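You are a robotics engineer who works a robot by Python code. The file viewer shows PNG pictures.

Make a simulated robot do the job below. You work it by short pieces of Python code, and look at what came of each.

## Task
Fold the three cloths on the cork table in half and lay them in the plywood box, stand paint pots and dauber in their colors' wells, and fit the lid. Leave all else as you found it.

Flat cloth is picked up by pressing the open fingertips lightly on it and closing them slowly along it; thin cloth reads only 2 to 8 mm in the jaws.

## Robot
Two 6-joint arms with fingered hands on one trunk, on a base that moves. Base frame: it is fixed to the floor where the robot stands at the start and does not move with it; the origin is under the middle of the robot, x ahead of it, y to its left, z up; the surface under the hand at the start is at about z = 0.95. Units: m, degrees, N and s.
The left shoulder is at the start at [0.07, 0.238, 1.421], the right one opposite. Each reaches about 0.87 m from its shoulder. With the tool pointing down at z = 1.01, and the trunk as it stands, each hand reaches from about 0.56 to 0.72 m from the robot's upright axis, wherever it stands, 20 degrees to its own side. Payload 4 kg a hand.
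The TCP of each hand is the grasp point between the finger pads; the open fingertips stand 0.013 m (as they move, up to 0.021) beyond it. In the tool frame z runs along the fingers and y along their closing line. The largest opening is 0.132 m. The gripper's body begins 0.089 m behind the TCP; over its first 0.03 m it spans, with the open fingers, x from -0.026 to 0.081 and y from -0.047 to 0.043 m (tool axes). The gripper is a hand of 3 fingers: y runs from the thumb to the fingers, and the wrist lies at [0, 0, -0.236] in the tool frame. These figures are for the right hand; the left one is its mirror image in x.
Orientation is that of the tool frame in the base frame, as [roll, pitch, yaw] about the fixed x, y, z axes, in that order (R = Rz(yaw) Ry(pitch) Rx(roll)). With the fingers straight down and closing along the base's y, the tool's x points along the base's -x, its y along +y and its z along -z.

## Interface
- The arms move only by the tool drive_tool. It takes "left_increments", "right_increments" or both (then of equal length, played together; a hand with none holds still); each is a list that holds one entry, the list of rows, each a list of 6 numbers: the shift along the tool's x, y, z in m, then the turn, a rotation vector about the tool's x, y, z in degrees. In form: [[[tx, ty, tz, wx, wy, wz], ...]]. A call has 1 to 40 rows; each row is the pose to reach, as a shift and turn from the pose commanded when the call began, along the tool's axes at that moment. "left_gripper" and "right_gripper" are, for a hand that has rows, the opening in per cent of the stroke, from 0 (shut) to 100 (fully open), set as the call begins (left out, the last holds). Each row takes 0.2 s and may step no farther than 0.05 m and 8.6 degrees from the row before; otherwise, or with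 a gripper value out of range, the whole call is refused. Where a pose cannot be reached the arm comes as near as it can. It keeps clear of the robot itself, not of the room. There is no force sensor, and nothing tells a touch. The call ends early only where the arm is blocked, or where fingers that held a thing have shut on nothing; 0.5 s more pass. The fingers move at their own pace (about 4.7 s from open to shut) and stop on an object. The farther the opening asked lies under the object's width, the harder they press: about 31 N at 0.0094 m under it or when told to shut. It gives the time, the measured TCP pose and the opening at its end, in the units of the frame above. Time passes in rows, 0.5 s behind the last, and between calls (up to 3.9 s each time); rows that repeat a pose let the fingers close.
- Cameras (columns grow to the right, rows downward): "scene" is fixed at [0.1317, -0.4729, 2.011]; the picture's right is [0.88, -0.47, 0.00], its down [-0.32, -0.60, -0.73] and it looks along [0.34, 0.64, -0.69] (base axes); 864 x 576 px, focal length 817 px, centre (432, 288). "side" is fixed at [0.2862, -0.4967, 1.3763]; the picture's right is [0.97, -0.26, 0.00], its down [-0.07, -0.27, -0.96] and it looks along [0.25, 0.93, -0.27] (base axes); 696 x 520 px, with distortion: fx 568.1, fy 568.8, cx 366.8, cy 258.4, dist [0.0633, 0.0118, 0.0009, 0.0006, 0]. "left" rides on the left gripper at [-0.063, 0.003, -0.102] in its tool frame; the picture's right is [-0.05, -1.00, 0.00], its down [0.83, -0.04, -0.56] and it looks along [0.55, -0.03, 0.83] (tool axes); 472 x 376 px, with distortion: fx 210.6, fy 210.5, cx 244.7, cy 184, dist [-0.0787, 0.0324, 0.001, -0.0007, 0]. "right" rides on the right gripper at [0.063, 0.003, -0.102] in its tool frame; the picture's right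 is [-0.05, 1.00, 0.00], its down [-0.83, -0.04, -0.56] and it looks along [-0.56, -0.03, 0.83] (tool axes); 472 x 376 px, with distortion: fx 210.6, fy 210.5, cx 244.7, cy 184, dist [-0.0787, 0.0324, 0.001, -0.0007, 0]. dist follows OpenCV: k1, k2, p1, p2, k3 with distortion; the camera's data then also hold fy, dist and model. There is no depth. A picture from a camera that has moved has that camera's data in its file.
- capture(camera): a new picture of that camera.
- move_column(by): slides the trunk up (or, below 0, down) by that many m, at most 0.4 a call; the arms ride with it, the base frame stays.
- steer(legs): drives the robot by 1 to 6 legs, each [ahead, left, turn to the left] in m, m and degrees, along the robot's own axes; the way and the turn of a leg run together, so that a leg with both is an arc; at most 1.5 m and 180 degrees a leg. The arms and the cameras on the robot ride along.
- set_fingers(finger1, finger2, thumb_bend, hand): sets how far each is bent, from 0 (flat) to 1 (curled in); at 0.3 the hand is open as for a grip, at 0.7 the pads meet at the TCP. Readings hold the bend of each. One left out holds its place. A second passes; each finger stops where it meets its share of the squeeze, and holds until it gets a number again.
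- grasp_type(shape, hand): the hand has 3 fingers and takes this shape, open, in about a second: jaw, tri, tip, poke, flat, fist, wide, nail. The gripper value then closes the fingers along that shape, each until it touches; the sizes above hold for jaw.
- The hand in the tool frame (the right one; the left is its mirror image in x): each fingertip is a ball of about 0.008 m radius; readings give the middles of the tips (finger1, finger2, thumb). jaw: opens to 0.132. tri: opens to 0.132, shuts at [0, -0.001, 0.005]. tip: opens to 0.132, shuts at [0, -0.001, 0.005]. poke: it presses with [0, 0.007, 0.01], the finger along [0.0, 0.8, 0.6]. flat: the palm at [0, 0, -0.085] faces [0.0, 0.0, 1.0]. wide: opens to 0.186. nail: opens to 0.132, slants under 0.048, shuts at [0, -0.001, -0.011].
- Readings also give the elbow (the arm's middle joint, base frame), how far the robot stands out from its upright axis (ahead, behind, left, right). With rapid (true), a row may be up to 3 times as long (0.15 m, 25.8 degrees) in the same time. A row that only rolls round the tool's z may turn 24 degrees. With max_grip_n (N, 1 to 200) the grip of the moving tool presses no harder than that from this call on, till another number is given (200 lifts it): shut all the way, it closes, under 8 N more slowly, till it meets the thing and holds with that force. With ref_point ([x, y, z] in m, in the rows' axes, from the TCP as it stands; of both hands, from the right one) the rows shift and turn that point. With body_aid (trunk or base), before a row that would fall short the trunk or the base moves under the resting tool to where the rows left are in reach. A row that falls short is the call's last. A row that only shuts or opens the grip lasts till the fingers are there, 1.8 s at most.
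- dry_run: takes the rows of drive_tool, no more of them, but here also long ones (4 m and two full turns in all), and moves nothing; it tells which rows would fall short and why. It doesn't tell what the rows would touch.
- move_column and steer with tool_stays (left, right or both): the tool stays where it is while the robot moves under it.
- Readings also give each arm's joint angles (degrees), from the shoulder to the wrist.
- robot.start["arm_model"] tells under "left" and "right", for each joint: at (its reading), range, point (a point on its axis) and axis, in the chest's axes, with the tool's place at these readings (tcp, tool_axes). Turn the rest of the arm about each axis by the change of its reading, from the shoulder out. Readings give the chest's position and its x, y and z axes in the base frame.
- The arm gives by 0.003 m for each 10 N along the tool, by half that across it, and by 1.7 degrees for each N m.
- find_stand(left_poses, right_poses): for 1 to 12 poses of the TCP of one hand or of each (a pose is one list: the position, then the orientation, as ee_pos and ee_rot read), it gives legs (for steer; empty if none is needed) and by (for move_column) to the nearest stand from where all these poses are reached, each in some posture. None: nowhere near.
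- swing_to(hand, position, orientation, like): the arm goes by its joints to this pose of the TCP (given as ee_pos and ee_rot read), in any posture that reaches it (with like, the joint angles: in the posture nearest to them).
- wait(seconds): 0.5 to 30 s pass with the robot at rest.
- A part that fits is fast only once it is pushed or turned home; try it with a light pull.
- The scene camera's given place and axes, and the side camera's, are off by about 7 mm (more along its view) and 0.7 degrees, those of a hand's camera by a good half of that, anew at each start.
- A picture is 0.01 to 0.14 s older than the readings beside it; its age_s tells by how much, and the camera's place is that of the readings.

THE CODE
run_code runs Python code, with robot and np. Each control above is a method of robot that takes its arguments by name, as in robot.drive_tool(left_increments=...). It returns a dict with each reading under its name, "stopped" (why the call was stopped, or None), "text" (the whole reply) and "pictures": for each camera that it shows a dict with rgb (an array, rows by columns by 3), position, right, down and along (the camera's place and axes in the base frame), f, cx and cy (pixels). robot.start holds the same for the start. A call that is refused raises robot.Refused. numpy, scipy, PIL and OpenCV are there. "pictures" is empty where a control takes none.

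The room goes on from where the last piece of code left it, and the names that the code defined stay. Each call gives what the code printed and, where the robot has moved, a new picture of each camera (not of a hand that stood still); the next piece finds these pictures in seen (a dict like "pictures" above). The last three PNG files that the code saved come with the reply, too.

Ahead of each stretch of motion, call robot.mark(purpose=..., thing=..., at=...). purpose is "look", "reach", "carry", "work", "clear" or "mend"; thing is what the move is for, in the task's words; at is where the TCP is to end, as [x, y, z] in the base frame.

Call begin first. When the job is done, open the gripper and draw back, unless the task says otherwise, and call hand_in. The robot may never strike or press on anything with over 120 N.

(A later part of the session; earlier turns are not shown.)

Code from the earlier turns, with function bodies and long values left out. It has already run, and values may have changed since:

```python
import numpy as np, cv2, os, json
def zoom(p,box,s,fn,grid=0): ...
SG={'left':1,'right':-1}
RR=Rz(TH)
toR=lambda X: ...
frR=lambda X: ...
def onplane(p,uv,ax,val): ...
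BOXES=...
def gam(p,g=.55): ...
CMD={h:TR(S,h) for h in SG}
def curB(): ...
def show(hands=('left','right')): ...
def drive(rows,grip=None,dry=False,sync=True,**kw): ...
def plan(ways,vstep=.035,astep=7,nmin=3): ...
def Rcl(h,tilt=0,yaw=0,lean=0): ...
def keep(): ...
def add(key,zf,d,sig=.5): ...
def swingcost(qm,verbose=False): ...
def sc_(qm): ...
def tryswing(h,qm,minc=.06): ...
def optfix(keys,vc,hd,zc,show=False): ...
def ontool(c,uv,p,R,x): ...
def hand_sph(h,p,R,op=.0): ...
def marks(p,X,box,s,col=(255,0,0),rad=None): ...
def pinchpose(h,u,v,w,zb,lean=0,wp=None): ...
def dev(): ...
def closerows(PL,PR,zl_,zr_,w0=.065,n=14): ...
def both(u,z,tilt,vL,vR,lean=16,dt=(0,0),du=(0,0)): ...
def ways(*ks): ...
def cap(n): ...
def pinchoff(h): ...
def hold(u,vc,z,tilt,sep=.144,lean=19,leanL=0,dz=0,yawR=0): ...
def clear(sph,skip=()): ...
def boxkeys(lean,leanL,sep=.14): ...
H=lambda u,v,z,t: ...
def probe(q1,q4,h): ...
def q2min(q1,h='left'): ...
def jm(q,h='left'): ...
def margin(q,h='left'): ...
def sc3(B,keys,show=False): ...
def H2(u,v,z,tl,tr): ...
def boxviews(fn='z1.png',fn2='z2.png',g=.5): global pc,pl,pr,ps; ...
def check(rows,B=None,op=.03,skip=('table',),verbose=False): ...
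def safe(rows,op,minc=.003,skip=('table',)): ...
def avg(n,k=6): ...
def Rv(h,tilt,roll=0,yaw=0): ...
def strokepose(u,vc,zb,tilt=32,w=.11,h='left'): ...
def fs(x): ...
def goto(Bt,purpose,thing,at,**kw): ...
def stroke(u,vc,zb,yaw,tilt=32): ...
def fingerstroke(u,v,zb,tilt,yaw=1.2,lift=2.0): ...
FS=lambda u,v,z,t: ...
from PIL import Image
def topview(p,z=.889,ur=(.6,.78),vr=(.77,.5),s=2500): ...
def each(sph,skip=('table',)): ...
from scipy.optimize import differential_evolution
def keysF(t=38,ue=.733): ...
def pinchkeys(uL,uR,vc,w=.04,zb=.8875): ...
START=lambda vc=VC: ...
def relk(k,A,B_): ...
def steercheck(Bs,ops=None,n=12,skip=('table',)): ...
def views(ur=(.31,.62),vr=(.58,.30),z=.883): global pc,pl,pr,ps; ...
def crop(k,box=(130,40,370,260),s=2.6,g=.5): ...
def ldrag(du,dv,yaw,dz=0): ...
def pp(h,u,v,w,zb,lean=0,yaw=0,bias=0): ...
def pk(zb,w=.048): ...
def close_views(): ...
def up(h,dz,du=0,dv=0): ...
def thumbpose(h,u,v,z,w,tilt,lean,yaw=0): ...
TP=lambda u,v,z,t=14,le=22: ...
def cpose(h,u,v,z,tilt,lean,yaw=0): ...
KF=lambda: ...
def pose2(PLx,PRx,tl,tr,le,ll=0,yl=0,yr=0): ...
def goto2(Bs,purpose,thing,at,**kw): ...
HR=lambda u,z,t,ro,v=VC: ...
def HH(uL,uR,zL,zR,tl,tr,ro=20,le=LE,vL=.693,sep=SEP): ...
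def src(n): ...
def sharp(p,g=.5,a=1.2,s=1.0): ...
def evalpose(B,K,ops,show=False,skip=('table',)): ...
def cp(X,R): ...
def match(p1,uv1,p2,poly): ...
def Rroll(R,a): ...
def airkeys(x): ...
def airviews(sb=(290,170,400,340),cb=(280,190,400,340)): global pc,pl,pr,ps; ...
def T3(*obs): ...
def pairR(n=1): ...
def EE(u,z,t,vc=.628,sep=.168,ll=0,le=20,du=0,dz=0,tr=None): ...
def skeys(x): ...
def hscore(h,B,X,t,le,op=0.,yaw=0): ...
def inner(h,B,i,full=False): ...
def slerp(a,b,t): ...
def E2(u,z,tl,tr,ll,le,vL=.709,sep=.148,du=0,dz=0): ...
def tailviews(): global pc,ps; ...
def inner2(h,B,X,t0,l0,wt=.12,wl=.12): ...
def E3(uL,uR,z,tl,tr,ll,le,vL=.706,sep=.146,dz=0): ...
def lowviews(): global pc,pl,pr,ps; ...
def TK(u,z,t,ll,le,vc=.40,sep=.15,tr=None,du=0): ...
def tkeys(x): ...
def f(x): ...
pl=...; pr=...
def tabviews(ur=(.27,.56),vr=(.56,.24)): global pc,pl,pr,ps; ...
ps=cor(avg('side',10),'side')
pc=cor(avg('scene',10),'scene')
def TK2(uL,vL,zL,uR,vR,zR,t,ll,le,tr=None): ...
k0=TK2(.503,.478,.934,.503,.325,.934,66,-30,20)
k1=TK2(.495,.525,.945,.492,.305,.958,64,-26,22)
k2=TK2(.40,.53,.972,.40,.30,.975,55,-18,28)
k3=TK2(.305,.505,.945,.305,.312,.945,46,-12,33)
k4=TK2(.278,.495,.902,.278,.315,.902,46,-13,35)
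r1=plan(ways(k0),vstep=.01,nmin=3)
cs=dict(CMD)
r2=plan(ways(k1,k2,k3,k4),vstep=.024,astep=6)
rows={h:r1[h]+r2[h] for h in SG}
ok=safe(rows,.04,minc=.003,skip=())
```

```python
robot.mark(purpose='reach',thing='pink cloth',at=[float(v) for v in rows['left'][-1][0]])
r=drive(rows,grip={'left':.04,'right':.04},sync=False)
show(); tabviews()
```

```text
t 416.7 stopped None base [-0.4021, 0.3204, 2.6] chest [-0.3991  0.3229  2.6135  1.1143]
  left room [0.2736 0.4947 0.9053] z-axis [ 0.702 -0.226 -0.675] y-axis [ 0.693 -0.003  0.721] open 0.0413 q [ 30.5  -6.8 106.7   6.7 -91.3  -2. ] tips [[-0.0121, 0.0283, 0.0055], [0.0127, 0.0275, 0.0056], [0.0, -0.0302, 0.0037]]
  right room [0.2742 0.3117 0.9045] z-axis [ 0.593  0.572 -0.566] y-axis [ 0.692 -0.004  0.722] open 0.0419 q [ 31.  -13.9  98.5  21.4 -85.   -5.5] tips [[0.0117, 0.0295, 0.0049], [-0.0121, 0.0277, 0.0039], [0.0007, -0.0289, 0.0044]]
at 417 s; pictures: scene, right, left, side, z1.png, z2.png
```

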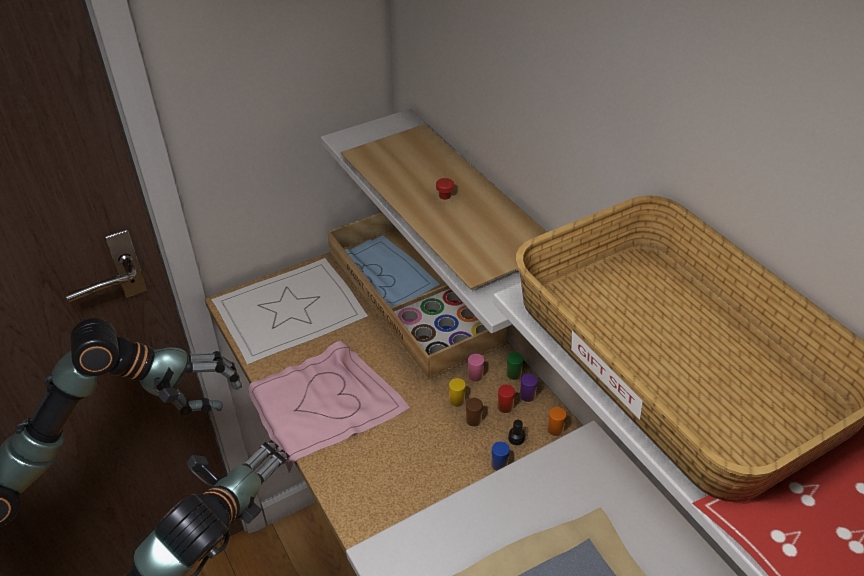

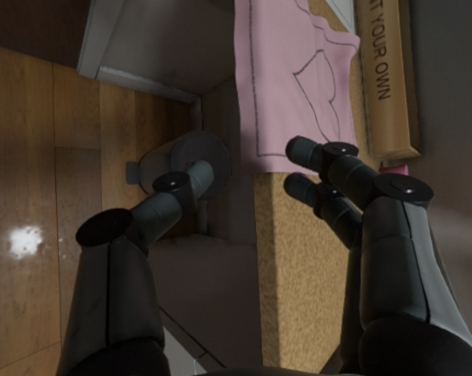

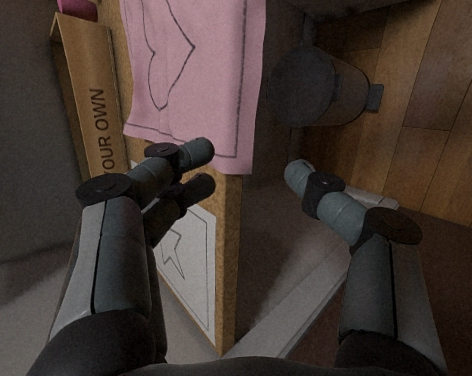

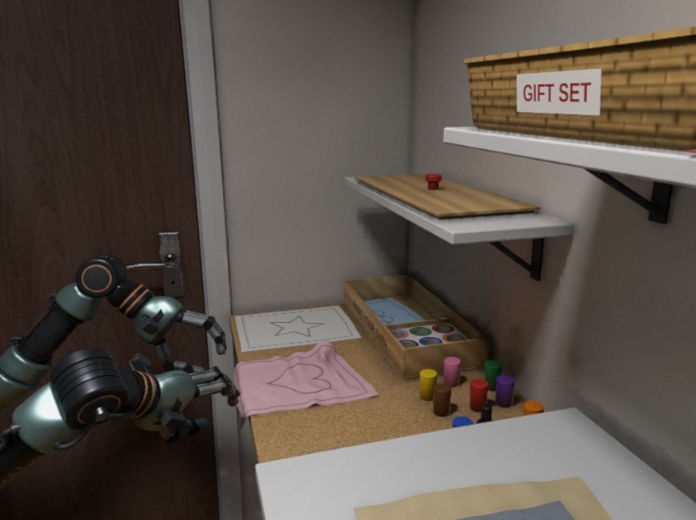

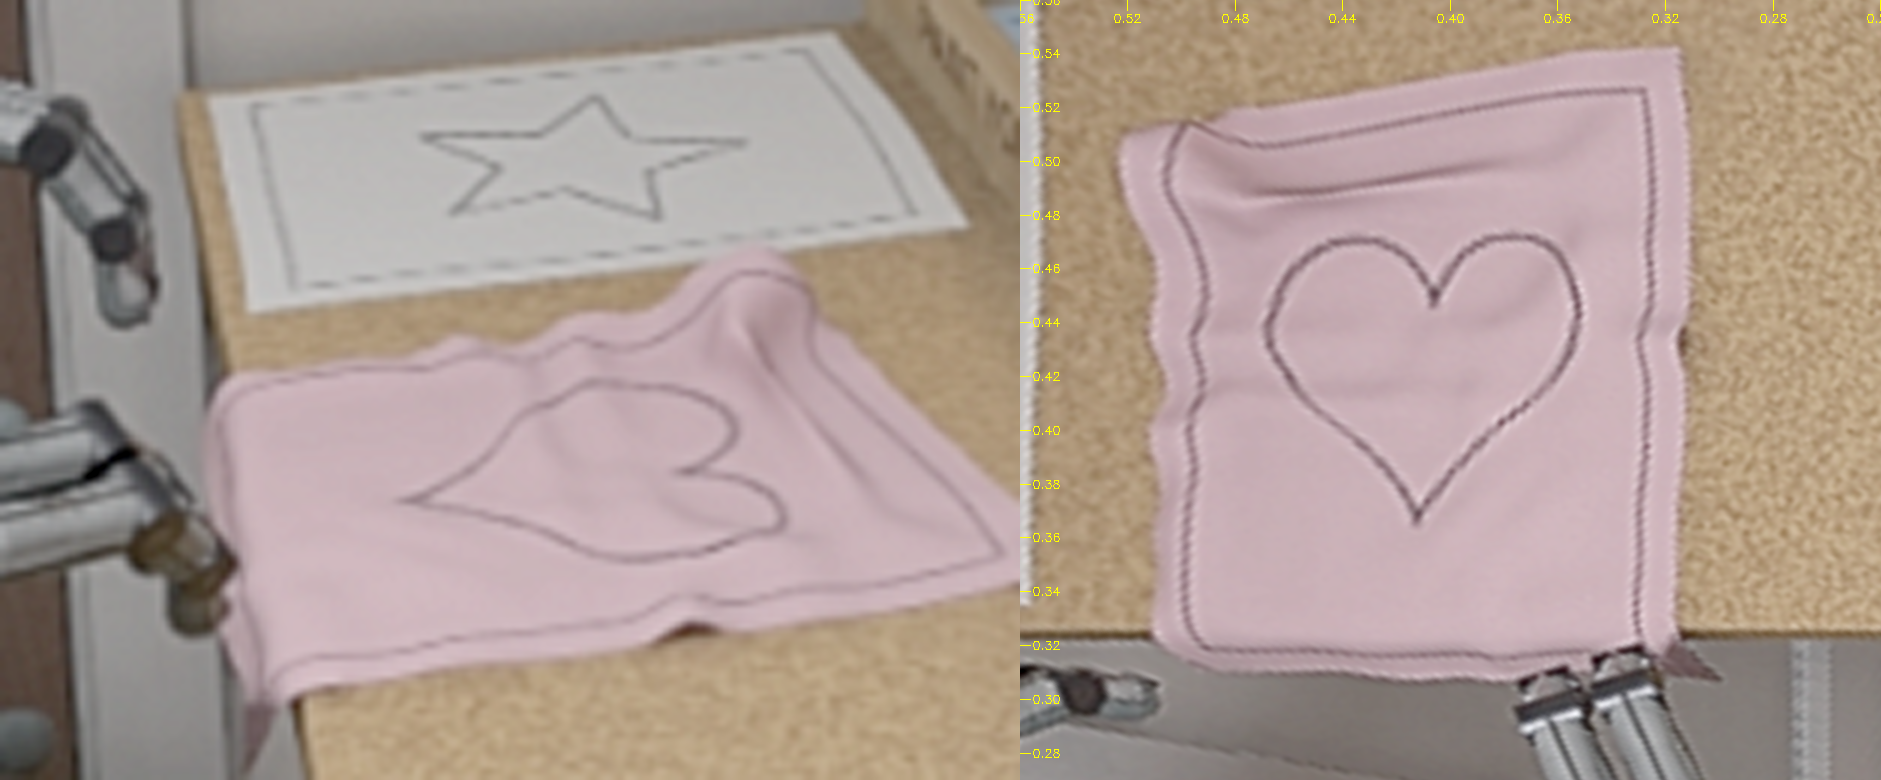

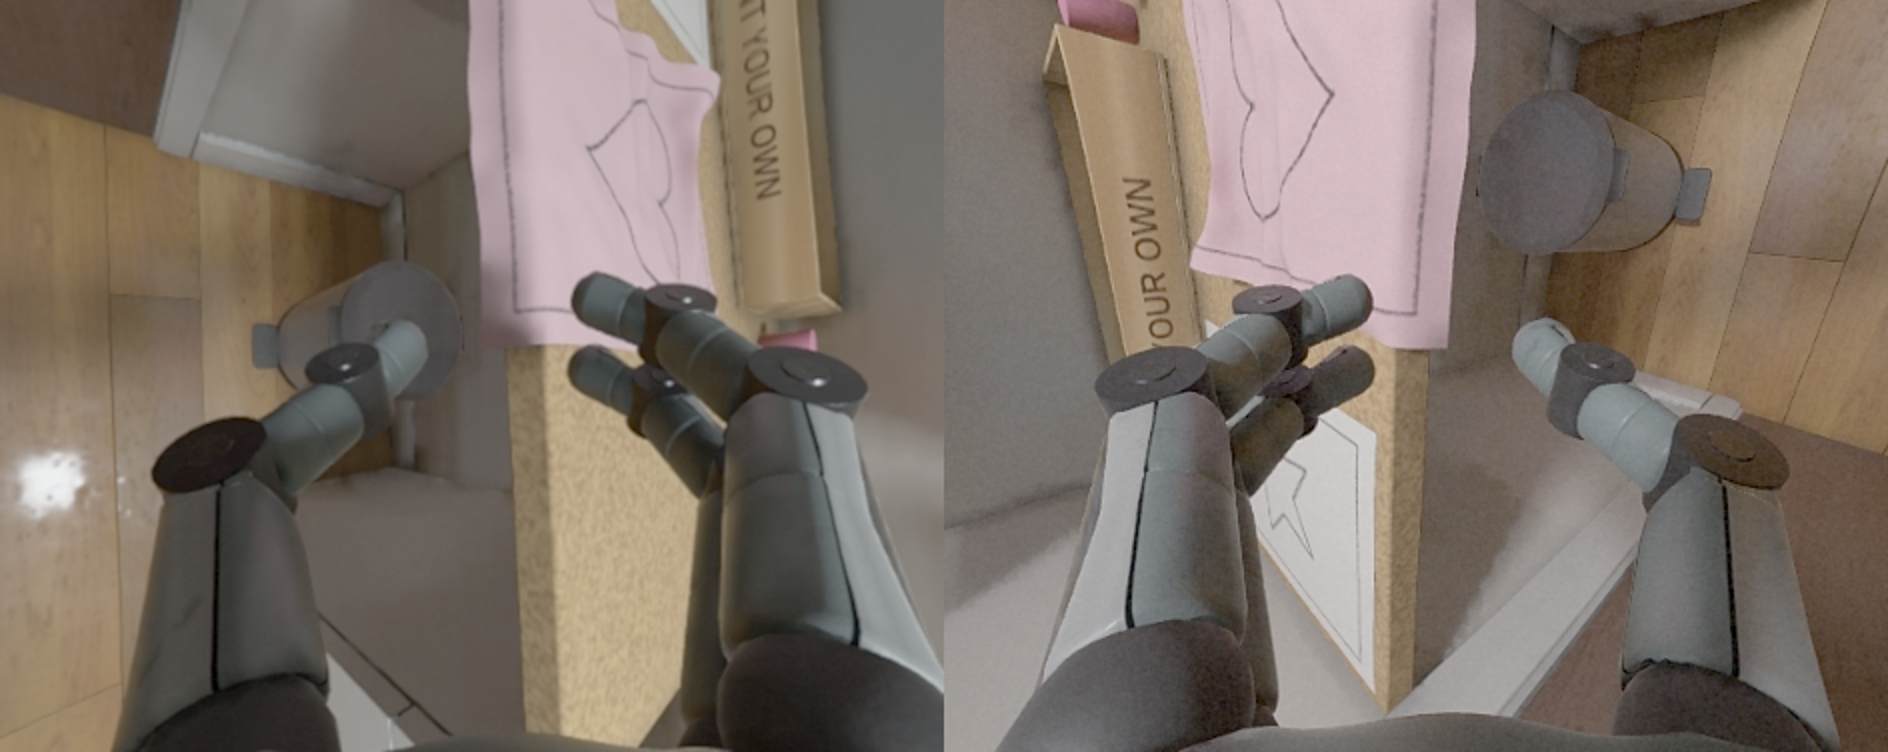

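```python
zoom(sharp(ps,.55,.7),(220,345,270,430),11,'z1.png',5)
zoom(sharp(pc,.55,.7),(235,370,310,480),9,'z2.png',5)
a=np.array(Image.open('z1.png')); b=np.array(Image.open('z2.png')); hh=min(len(a),len(b)); Image.fromarray(np.hstack([a[:hh],b[:hh]])).save('z1.png')
zoom(gam(pl,.5),(160,100,340,240),7,'z2.png',10); zoom(gam(pr,.55),(160,100,340,240),7,'z3.png',10)
```

```text
at 417 s; pictures: z1.png, z2.png, z3.png
```

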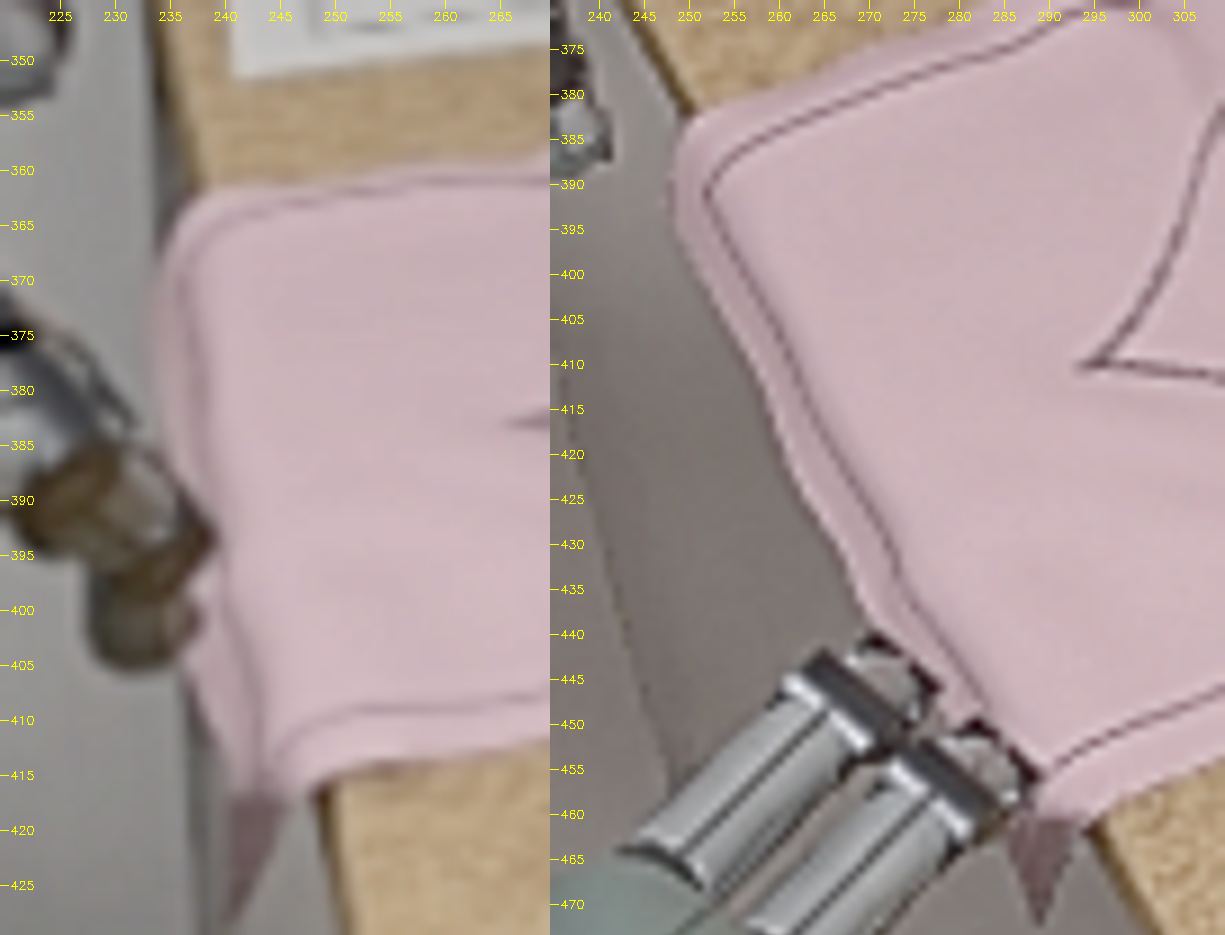

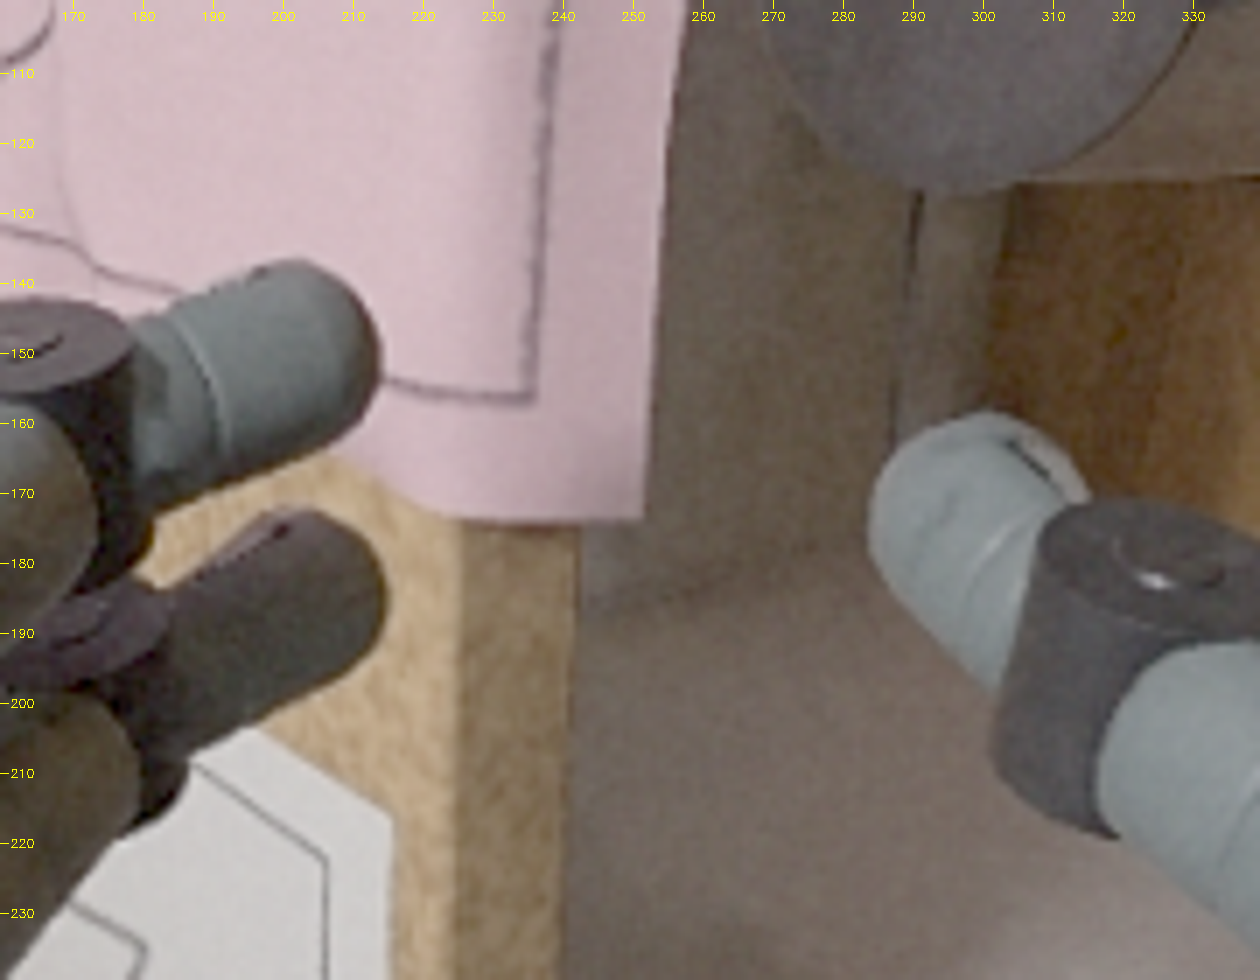

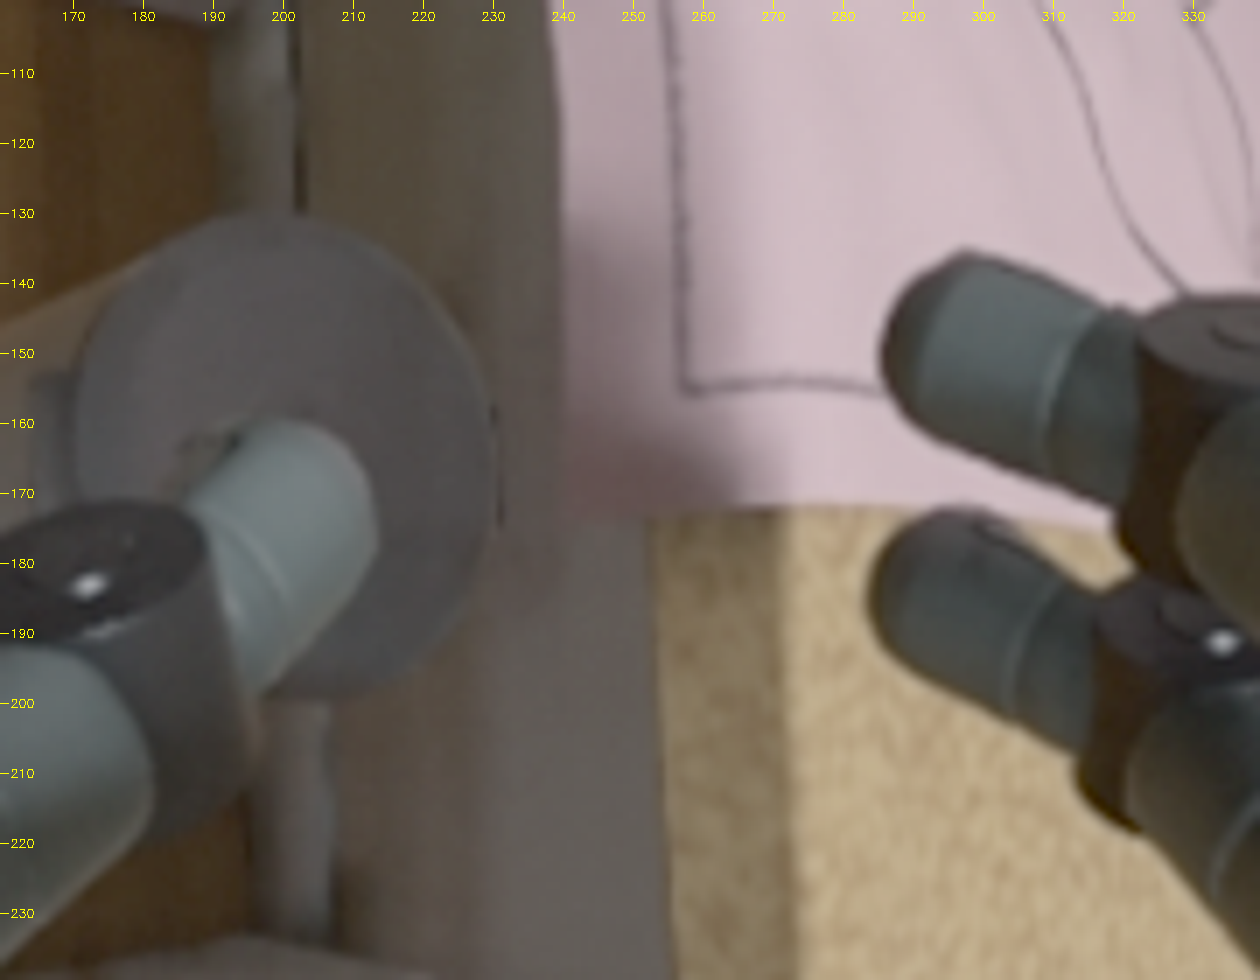

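```python
print('R corner',T3((pr,(239.5,174)),(ps,(240.3,429)),(pc,(289,473))))
print('R corner',T3((pr,(239.5,174)),(ps,(240.3,429))))
print('R corner',T3((pr,(239.5,174)),(pc,(289,473))))
print('R border',T3((pr,(257.5,155.5)),(ps,(243.3,416))))
print('L border',T3((pl,(235.7,157)),(pc,(251.8,391))))
print('L corner',T3((pl,(251.5,174)),(pc,(248.5,396))))
for u_ in (.305,.31,.315,.32): print(u_,onplane(pl,(251.5,174),0,u_).round(4),onplane(pr,(239.5,174),0,u_).round(4))
# table edge
for uv in [(224.5,180),(224,230)]: print('L top edge',onplane(pl,uv,2,.8815).round(4))
for uv in [(272,180),(273.5,230)]: print('R top edge',onplane(pr,uv,2,.8815).round(4))
for uv in [(242,180),(241,230)]: print('L bottom edge',onplane(pl,uv,0,.326).round(4))
for uv in [(253,180),(255,230)]: print('R bottom edge',onplane(pr,uv,0,.326).round(4))
```

```text
R corner (array([0.3107, 0.3159, 0.8598]), np.float64(1.6))
R corner (array([0.3105, 0.3166, 0.8603]), np.float64(1.7))
R corner (array([0.3114, 0.3162, 0.857 ]), np.float64(0.1))
R border (array([0.3176, 0.3305, 0.8745]), np.float64(1.1))
L border (array([0.3206, 0.4993, 0.8723]), np.float64(0.7))
L corner (array([0.3167, 0.5142, 0.8515]), np.float64(2.7))
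0.305 [0.305  0.5103 0.8676] [0.305  0.3156 0.864 ]
0.31 [0.31   0.5127 0.8622] [0.31   0.3161 0.8586]
0.315 [0.315  0.5151 0.8568] [0.315  0.3166 0.8532]
0.32 [0.32   0.5174 0.8514] [0.32   0.3171 0.8478]
L top edge [0.3224 0.5178 0.8815]
L top edge [0.3215 0.5664 0.8815]
R top edge [0.3245 0.3095 0.8815]
R top edge [0.3231 0.269  0.8815]
L bottom edge [0.326  0.5239 0.8574]
L bottom edge [0.326  0.5797 0.8548]
R bottom edge [0.326  0.3108 0.8587]
R bottom edge [0.326  0.2659 0.8581]
at 417 s; pictures: none, as the robot has not moved
```

```python
B=curB(); print(toR(np.array([B[0],B[1],0])))
def tab(B,h,X,ts,ls,op=0.):
    print(h,X); print('      ',ls)
    for t in ts: print('  ',t,[round(float(hscore(h,B,X,t,l,op)),0) for l in ls])
for X in ([.307,.332,.88],[.30,.332,.865]):
    tab(B,'right',X,[45,60,70,80,90],[15,20,25,30,35,40])
tab(B,'left',[.307,.498,.88],[45,60,70,80,90],[-30,-25,-20,-15,-10,-5,0])
for X in ([.22,.332,.93],[.25,.332,.98],[.29,.332,.99],[.41,.332,.905]):
    tab(B,'right',X,[25,35,45,60,70,80],[15,20,25,30,35,40,45])
```

```text
[-0.3852  0.3393  0.    ]
right [0.307, 0.332, 0.88]
       [15, 20, 25, 30, 35, 40]
   45 [-38.0, -27.0, -16.0, -5.0, 6.0, 16.0]
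   60 [-60.0, -47.0, -33.0, -20.0, -7.0, 5.0]
   70 [-66.0, -53.0, -40.0, -26.0, -12.0, 0.0]
   80 [-63.0, -51.0, -38.0, -26.0, -14.0, -2.0]
   90 [-56.0, -45.0, -33.0, -22.0, -12.0, -2.0]
right [0.3, 0.332, 0.865]
       [15, 20, 25, 30, 35, 40]
   45 [-42.0, -31.0, -19.0, -8.0, 3.0, 13.0]
   60 [-63.0, -50.0, -36.0, -23.0, -10.0, 3.0]
   70 [-66.0, -53.0, -40.0, -28.0, -15.0, -2.0]
   80 [-62.0, -50.0, -38.0, -26.0, -14.0, -4.0]
   90 [-55.0, -44.0, -33.0, -22.0, -11.0, -2.0]
left [0.307, 0.498, 0.88]
       [-30, -25, -20, -15, -10, -5, 0]
   45 [33.0, 31.0, 30.0, 29.0, 22.0, 10.0, -2.0]
   60 [39.0, 41.0, 37.0, 24.0, 10.0, -4.0, -18.0]
   70 [40.0, 42.0, 32.0, 19.0, 6.0, -8.0, -22.0]
   80 [40.0, 41.0, 32.0, 20.0, 6.0, -7.0, -20.0]
   90 [38.0, 39.0, 32.0, 21.0, 8.0, -4.0, -16.0]
right [0.22, 0.332, 0.93]
       [15, 20, 25, 30, 35, 40, 45]
   25 [-41.0, -31.0, -20.0, -9.0, 1.0, 8.0, 11.0]
   35 [-68.0, -54.0, -40.0, -26.0, -13.0, -0.0, 11.0]
   45 [-100.0, -82.0, -63.0, -45.0, -27.0, -12.0, 2.0]
   60 [-138.0, -113.0, -89.0, -66.0, -46.0, -27.0, -11.0]
   70 [-149.0, -120.0, -94.0, -70.0, -48.0, -29.0, -13.0]
   80 [-142.0, -115.0, -91.0, -68.0, -47.0, -28.0, -12.0]
right [0.25, 0.332, 0.98]
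       [15, 20, 25, 30, 35, 40, 45]
   25 [-17.0, -8.0, 0.0, 3.0, 5.0, 7.0, 10.0]
   35 [-39.0, -28.0, -17.0, -6.0, 5.0, 12.0, 15.0]
   45 [-65.0, -51.0, -36.0, -22.0, -8.0, 5.0, 16.0]
   60 [-108.0, -87.0, -66.0, -46.0, -27.0, -11.0, 4.0]
   70 [-125.0, -103.0, -81.0, -59.0, -38.0, -19.0, -2.0]
   80 [-128.0, -105.0, -82.0, -61.0, -41.0, -24.0, -7.0]
right [0.29, 0.332, 0.99]
       [15, 20, 25, 30, 35, 40, 45]
   25 [-0.0, 6.0, 7.0, 9.0, 10.0, 12.0, 15.0]
   35 [-16.0, -7.0, 2.0, 11.0, 15.0, 17.0, 19.0]
   45 [-37.0, -25.0, -14.0, -2.0, 9.0, 19.0, 25.0]
   60 [-69.0, -53.0, -38.0, -22.0, -8.0, 6.0, 17.0]
   70 [-86.0, -69.0, -51.0, -33.0, -17.0, -2.0, 12.0]
   80 [-94.0, -77.0, -58.0, -40.0, -23.0, -7.0, 7.0]
right [0.41, 0.332, 0.905]
       [15, 20, 25, 30, 35, 40, 45]
   25 [-99.0, -99.0, -99.0, -99.0, -99.0, -99.0, -99.0]
   35 [12.0, 13.0, 13.0, 12.0, 10.0, 8.0, 4.0]
   45 [10.0, 17.0, 20.0, 19.0, 17.0, 15.0, 13.0]
   60 [-6.0, 2.0, 10.0, 19.0, 23.0, 21.0, 18.0]
   70 [-14.0, -5.0, 4.0, 13.0, 23.0, 22.0, 20.0]
   80 [-18.0, -9.0, 1.0, 10.0, 20.0, 22.0, 19.0]
at 417 s; pictures: none, as the robot has not moved
```

```python
import time
def Broom(u,v,hd,z):
    p=frR(np.array([u,v,0.])); return np.array([p[0],p[1],hd,z])
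keys=[(.305,.875,72),(.235,.93,45),(.30,.985,45),(.41,.905,42)]
def cost(x,show_=False):
    B=Broom(*x[:4]); ll,le=x[4],x[5]; w=99
    for (u,z,t) in keys:
        K=TK(u,z,t,ll,le,vc=.415,sep=.162)
        s=evalpose(B,K,{'left':.01,'right':.01},show_); w=min(w,s)
    return -min(w,8)+.15*(abs(ll)+abs(le))+8*np.linalg.norm(B[:2]-curB()[:2])+4*abs(B[3]-curB()[3])+.03*abs(B[2]-2.6)
t0=time.time()
res=differential_evolution(cost,[(-.55,-.3),(.25,.46),(-8,14),(.95,1.3),(-35,0),(10,42)],maxiter=22,popsize=8,seed=1,tol=1e-3,polish=False)
print(res.x.round(3),res.fun,time.time()-t0); cost(res.x,True)
```

```text
[ -0.411   0.381   4.388   1.08  -21.783  29.372] 0.2583921536828166 5.796389818191528
   left [0.301 0.498 0.876] [ 24. -10.  98.  21. -55. -21.] 8.0 {}
   right [0.301 0.332 0.876] [ 24. -10.  97.  25. -55. -23.] 8.2 {}
   between (0.1012, 'cam', 'cam')
   left [0.232 0.498 0.933] [  38.  -11.  107.   12. -100.   -1.] 14.2 {}
   right [0.232 0.332 0.933] [ 36. -13. 107.  16. -98.   2.] 12.7 {}
   between (0.1012, 'cam', 'cam')
   left [0.297 0.498 0.988] [ 53.  -9.  89.  15. -97.   2.] 18.2 {}
   right [0.297 0.332 0.988] [ 51.  -9.  90.  19. -95.   4.] 20.1 {}
   between (0.1012, 'cam', 'cam')
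   left [0.407 0.498 0.908] [ 67.  -6.  45.  19. -70.  -6.] 13.4 {}
   right [0.407 0.332 0.908] [ 65.  -5.  47.  25. -70.  -5.] 14.6 {}
   between (0.1012, 'cam', 'cam')
at 417 s; pictures: none, as the robot has not moved
```

```python
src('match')
polyL=[(251.5,174),(252.5,150),(254.5,125),(257,100),(261,60),(264,30),(266,0)]
polyR=[(239.5,174),(240,140),(239,110),(238,100),(236,60),(235,30),(235,0)]
for uv in [(248.3,394),(250,398.5),(253,403.5),(258,412),(262,423),(268,433),(270,438)]:
    print(uv,match(pc,uv,pl,polyL),match(pc,uv,pr,polyR))
for uv in [(233.6,372),(233.6,378),(234,383),(236.2,404),(238.5,411)]:
    print('side',uv,match(ps,uv,pl,polyL),match(ps,uv,pr,polyR))
for uv in [(243,369),(250.5,382.5),(294.5,462),(302,473)]: print(onplane(pc,uv,2,.8815).round(4))
for uv in [(235.5,350),(238,361),(249.5,416),(252,429)]: print(onplane(ps,uv,2,.8815).round(4))
```

```text
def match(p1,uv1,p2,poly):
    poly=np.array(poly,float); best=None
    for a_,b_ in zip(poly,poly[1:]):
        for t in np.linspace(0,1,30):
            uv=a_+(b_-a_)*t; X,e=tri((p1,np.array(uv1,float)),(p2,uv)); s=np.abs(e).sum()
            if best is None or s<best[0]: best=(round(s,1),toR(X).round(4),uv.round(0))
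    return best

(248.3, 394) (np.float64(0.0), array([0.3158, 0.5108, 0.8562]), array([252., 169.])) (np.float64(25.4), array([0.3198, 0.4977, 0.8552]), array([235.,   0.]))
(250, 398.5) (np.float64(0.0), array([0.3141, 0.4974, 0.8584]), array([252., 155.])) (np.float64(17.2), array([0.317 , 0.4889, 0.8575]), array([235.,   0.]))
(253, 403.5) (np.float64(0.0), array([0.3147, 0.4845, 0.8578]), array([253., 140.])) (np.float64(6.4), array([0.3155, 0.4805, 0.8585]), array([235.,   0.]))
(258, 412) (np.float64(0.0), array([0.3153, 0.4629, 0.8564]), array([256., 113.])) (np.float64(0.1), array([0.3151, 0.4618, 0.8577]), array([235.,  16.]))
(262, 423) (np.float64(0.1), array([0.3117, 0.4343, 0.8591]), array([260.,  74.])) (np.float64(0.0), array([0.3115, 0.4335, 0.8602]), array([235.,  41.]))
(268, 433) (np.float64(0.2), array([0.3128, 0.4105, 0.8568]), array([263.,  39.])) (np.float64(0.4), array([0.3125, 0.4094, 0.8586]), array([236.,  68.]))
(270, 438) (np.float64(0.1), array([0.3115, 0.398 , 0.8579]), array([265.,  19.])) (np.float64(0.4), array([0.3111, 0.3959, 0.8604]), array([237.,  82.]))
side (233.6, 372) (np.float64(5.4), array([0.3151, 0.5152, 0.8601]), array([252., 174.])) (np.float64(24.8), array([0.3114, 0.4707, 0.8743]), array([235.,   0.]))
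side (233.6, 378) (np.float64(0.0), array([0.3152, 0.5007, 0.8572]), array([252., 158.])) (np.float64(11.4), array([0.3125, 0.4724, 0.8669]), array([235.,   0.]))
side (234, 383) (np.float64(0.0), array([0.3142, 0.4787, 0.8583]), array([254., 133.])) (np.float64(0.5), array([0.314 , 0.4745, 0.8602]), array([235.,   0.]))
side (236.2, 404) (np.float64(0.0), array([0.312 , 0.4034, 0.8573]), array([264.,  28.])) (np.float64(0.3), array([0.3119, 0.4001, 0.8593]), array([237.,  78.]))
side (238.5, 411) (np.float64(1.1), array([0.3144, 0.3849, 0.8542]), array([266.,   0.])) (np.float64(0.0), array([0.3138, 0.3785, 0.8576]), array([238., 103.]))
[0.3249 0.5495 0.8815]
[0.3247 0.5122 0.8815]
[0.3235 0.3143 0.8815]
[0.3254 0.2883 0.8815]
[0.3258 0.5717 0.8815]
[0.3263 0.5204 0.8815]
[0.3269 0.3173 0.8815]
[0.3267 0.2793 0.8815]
at 417 s; pictures: none, as the robot has not moved
```

```python
def thp(X,R,op): return frR(np.array(X,float))-R@np.array([0,-(op/2+.009),.004]),R
RL=Rcl('left',70,0,-18); RRt=Rcl('right',60,0,42); op=.05
vL,vR=.498,.333
pathL=[(.285,.850),(.306,.842),(.3195,.8465),(.3165,.8505),(.310,.8555),(.304,.8625)]
pathR=[(.285,.850),(.304,.842),(.3175,.847),(.314,.8515),(.308,.8565),(.3025,.863)]
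W={'left':[thp([u,vL,z],RL,op) for u,z in pathL],'right':[thp([u,vR,z],RRt,op) for u,z in pathR]}
r1=plan({h:W[h][:2] for h in SG},vstep=.016,astep=5)
rows={h:r1[h]+[((W[h][1][0]+W[h][2][0])/2-np.array([0,0,.001]),W[h][2][1]),W[h][2],W[h][2]]+W[h][3:] for h in SG}
check(rows,op=op,skip=(),verbose=True); ok=safe(rows,op); print(ok)
```

```text
0 left [0.275 0.496 0.905] [ 30.  -6. 107.   7. -90.  -2.] (0.0387, 'table', 'tip')
    0 right [0.276 0.313 0.904] [ 31. -14.  98.  22. -85.  -6.] (0.0343, 'table', 'tip')
    1 left [0.275 0.496 0.903] [ 28.  -6. 108.   8. -87.  -3.] (0.0386, 'table', 'tip')
    1 right [0.277 0.315 0.902] [ 30. -14.  98.  23. -83.  -7.] (0.0331, 'table', 'tip')
    2 left [0.276 0.497 0.901] [ 25.  -5. 109.  10. -82.  -4.] (0.0382, 'table', 'tip')
    2 right [0.279 0.318 0.899] [ 29. -13.  98.  25. -80. -10.] (0.0309, 'table', 'tip')
    3 left [0.277 0.497 0.898] [ 22.  -5. 110.  12. -76.  -6.] (0.0373, 'table', 'tip')
    3 right [0.281 0.321 0.896] [ 28. -13.  97.  27. -77. -13.] (0.0282, 'table', 'tip')
    4 left [0.28  0.498 0.894] [ 19.  -4. 111.  15. -69.  -8.] (0.0356, 'table', 'tip')
    4 right [0.285 0.324 0.892] [ 27. -13.  96.  29. -74. -16.] (0.0249, 'table', 'tip')
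    5 left [0.284 0.499 0.89 ] [ 17.  -2. 110.  18. -62. -11.] (0.0324, 'table', 'tip')
    5 right [0.289 0.328 0.888] [ 26. -12.  94.  32. -70. -19.] (0.0205, 'table', 'tip')
    6 left [0.292 0.499 0.884] [ 16.  -2. 107.  21. -55. -14.] (0.0243, 'table', 'tip')
    6 right [0.299 0.33  0.881] [ 27. -11.  91.  35. -67. -23.] (0.013, 'table', 'tip')
    7 left [0.304 0.499 0.879] [ 17.  -1. 104.  22. -54. -14.] (0.016, 'table', 'tip')
    7 right [0.31  0.331 0.876] [ 28. -11.  88.  36. -65. -24.] (0.0079, 'table', 'tip')
    8 left [0.311 0.499 0.876] [ 18.  -1. 102.  22. -53. -15.] (0.0129, 'table', 'tip')
    8 right [0.316 0.33  0.874] [ 29. -11.  86.  37. -64. -24.] (0.0056, 'table', 'tip')
    9 left [0.314 0.499 0.875] [ 19.  -1. 101.  22. -53. -15.] (0.01, 'table', 'tip')
    9 right [0.318 0.33  0.873] [ 30. -10.  85.  37. -64. -24.] (0.0048, 'table', 'tip')
    10 left [0.321 0.499 0.877] [ 20.  -1. 100.  22. -52. -15.] (0.0032, 'table', 'tip')
    10 right [0.325 0.33  0.874] [ 31. -10.  83.  37. -63. -25.] (0.0053, 'table', 'tip')
    11 left [0.328 0.499 0.88 ] [ 21.  -1.  99.  22. -52. -15.] (-0.0035, 'table', 'tip')
    11 right [0.332 0.33  0.878] [ 32. -10.  82.  38. -63. -25.] (-0.0014, 'table', 'tip')
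    12 left [0.328 0.499 0.88 ] [ 21.  -1.  99.  22. -52. -15.] (-0.0035, 'table', 'tip')
    12 right [0.332 0.33  0.878] [ 32. -10.  82.  38. -63. -25.] (-0.0014, 'table', 'tip')
    13 left [0.325 0.499 0.884] [ 21.  -1. 100.  22. -53. -15.] (-0.0005, 'table', 'tip')
    13 right [0.328 0.33  0.882] [ 32. -10.  83.  37. -64. -24.] (0.0021, 'table', 'tip')
    14 left [0.318 0.499 0.889] [ 20.  -1. 102.  21. -54. -14.] (0.006, 'table', 'tip')
    14 right [0.322 0.33  0.887] [ 31. -10.  85.  36. -65. -23.] (0.0081, 'table', 'tip')
    15 left [0.312 0.499 0.896] [ 20.  -1. 104.  21. -56. -13.] (0.012, 'table', 'tip')
    15 right [0.317 0.33  0.894] [ 31. -11.  87.  36. -66. -22.] (0.0136, 'table', 'tip')
  rows 16 {'left': [(-0.0035, 'table', 'tip', 11), (7.2, 3, array([ 22.,  -5., 110.,  12., -76.,  -6.]))], 'right': [(-0.0014, 'table', 'tip', 11), (1.2, 3, array([ 28., -13.,  97.,  27., -77., -13.]))]} between (0.1132, 'cam', 'cam', 0)
  rows 16 {'left': [(0.1107, 'handle', 'wrist', 15), (7.2, 3, array([ 22.,  -5., 110.,  12., -76.,  -6.]))], 'right': [(0.1056, 'white', 'wrist', 11), (1.2, 3, array([ 28., -13.,  97.,  27., -77., -13.]))]} between (0.1132, 'cam', 'cam', 0)
True
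at 417 s; pictures: scene, side
```

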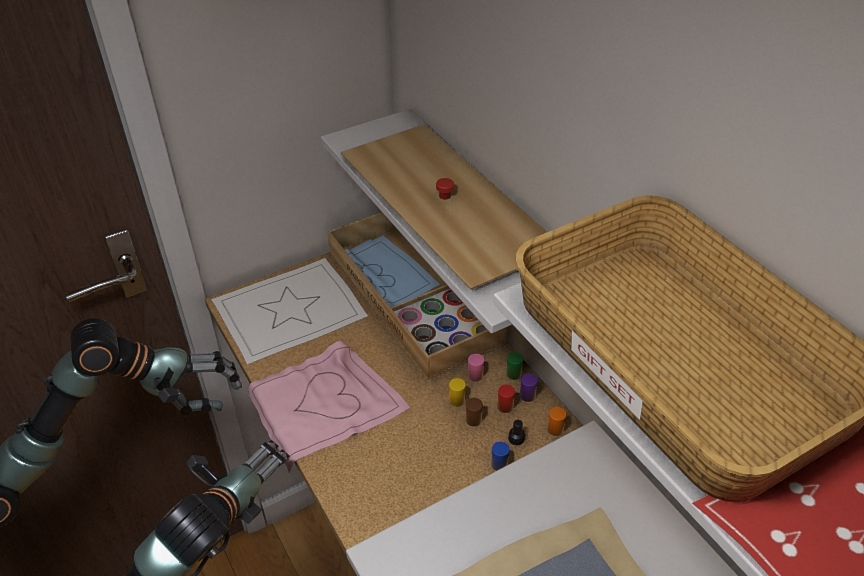

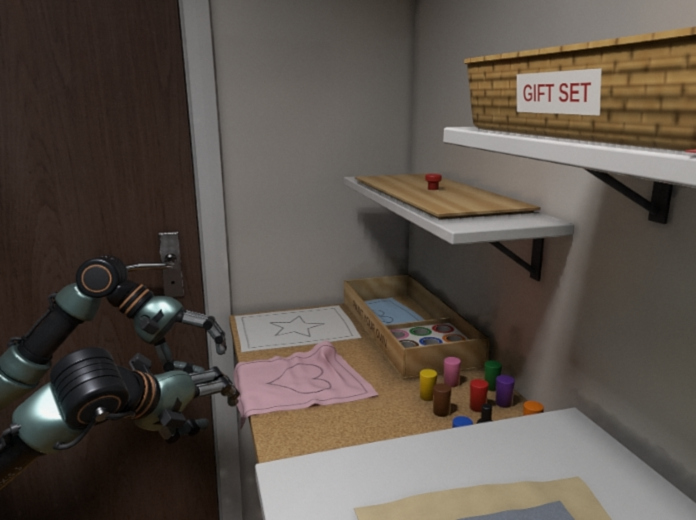

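```python
BOXES['table']=([0.323,0.1,0.857],[0.79,0.77,0.882])
print(check(rows,op=op,skip=()))
robot.mark(purpose='reach',thing='pink cloth',at=[float(v) for v in rows['left'][-1][0]])
r=drive(rows,grip={'left':op,'right':op},sync=False)
show(); tabviews()
```

```text
rows 16 {'left': [(-0.0009, 'table', 'tip', 13), (7.2, 3, array([ 22.,  -5., 110.,  12., -76.,  -6.]))], 'right': [(0.0005, 'table', 'tip', 13), (1.2, 3, array([ 28., -13.,  97.,  27., -77., -13.]))]} between (0.1132, 'cam', 'cam', 0)
-0.0009
t 420.4 stopped None base [-0.4022, 0.3204, 2.6] chest [-0.3993  0.3229  2.6135  1.1143]
  left room [0.3108 0.4984 0.8967] z-axis [ 0.894 -0.304 -0.329] y-axis [ 0.344 -0.002  0.939] open 0.0504 q [ 20.1  -1.8 104.   20.2 -56.2 -13.2] tips [[-0.0119, 0.0331, 0.0045], [0.0116, 0.033, 0.0052], [-0.0007, -0.0339, 0.004]]
  right room [0.3151 0.3292 0.8933] z-axis [ 0.646  0.667 -0.371] y-axis [ 0.501 -0.004  0.865] open 0.0507 q [ 30.6 -10.8  87.7  35.5 -66.4 -21.8] tips [[0.0117, 0.033, 0.0051], [-0.0115, 0.0329, 0.0043], [0.0002, -0.0339, 0.0042]]
at 420 s; pictures: scene, right, left, side, z1.png, z2.png
```

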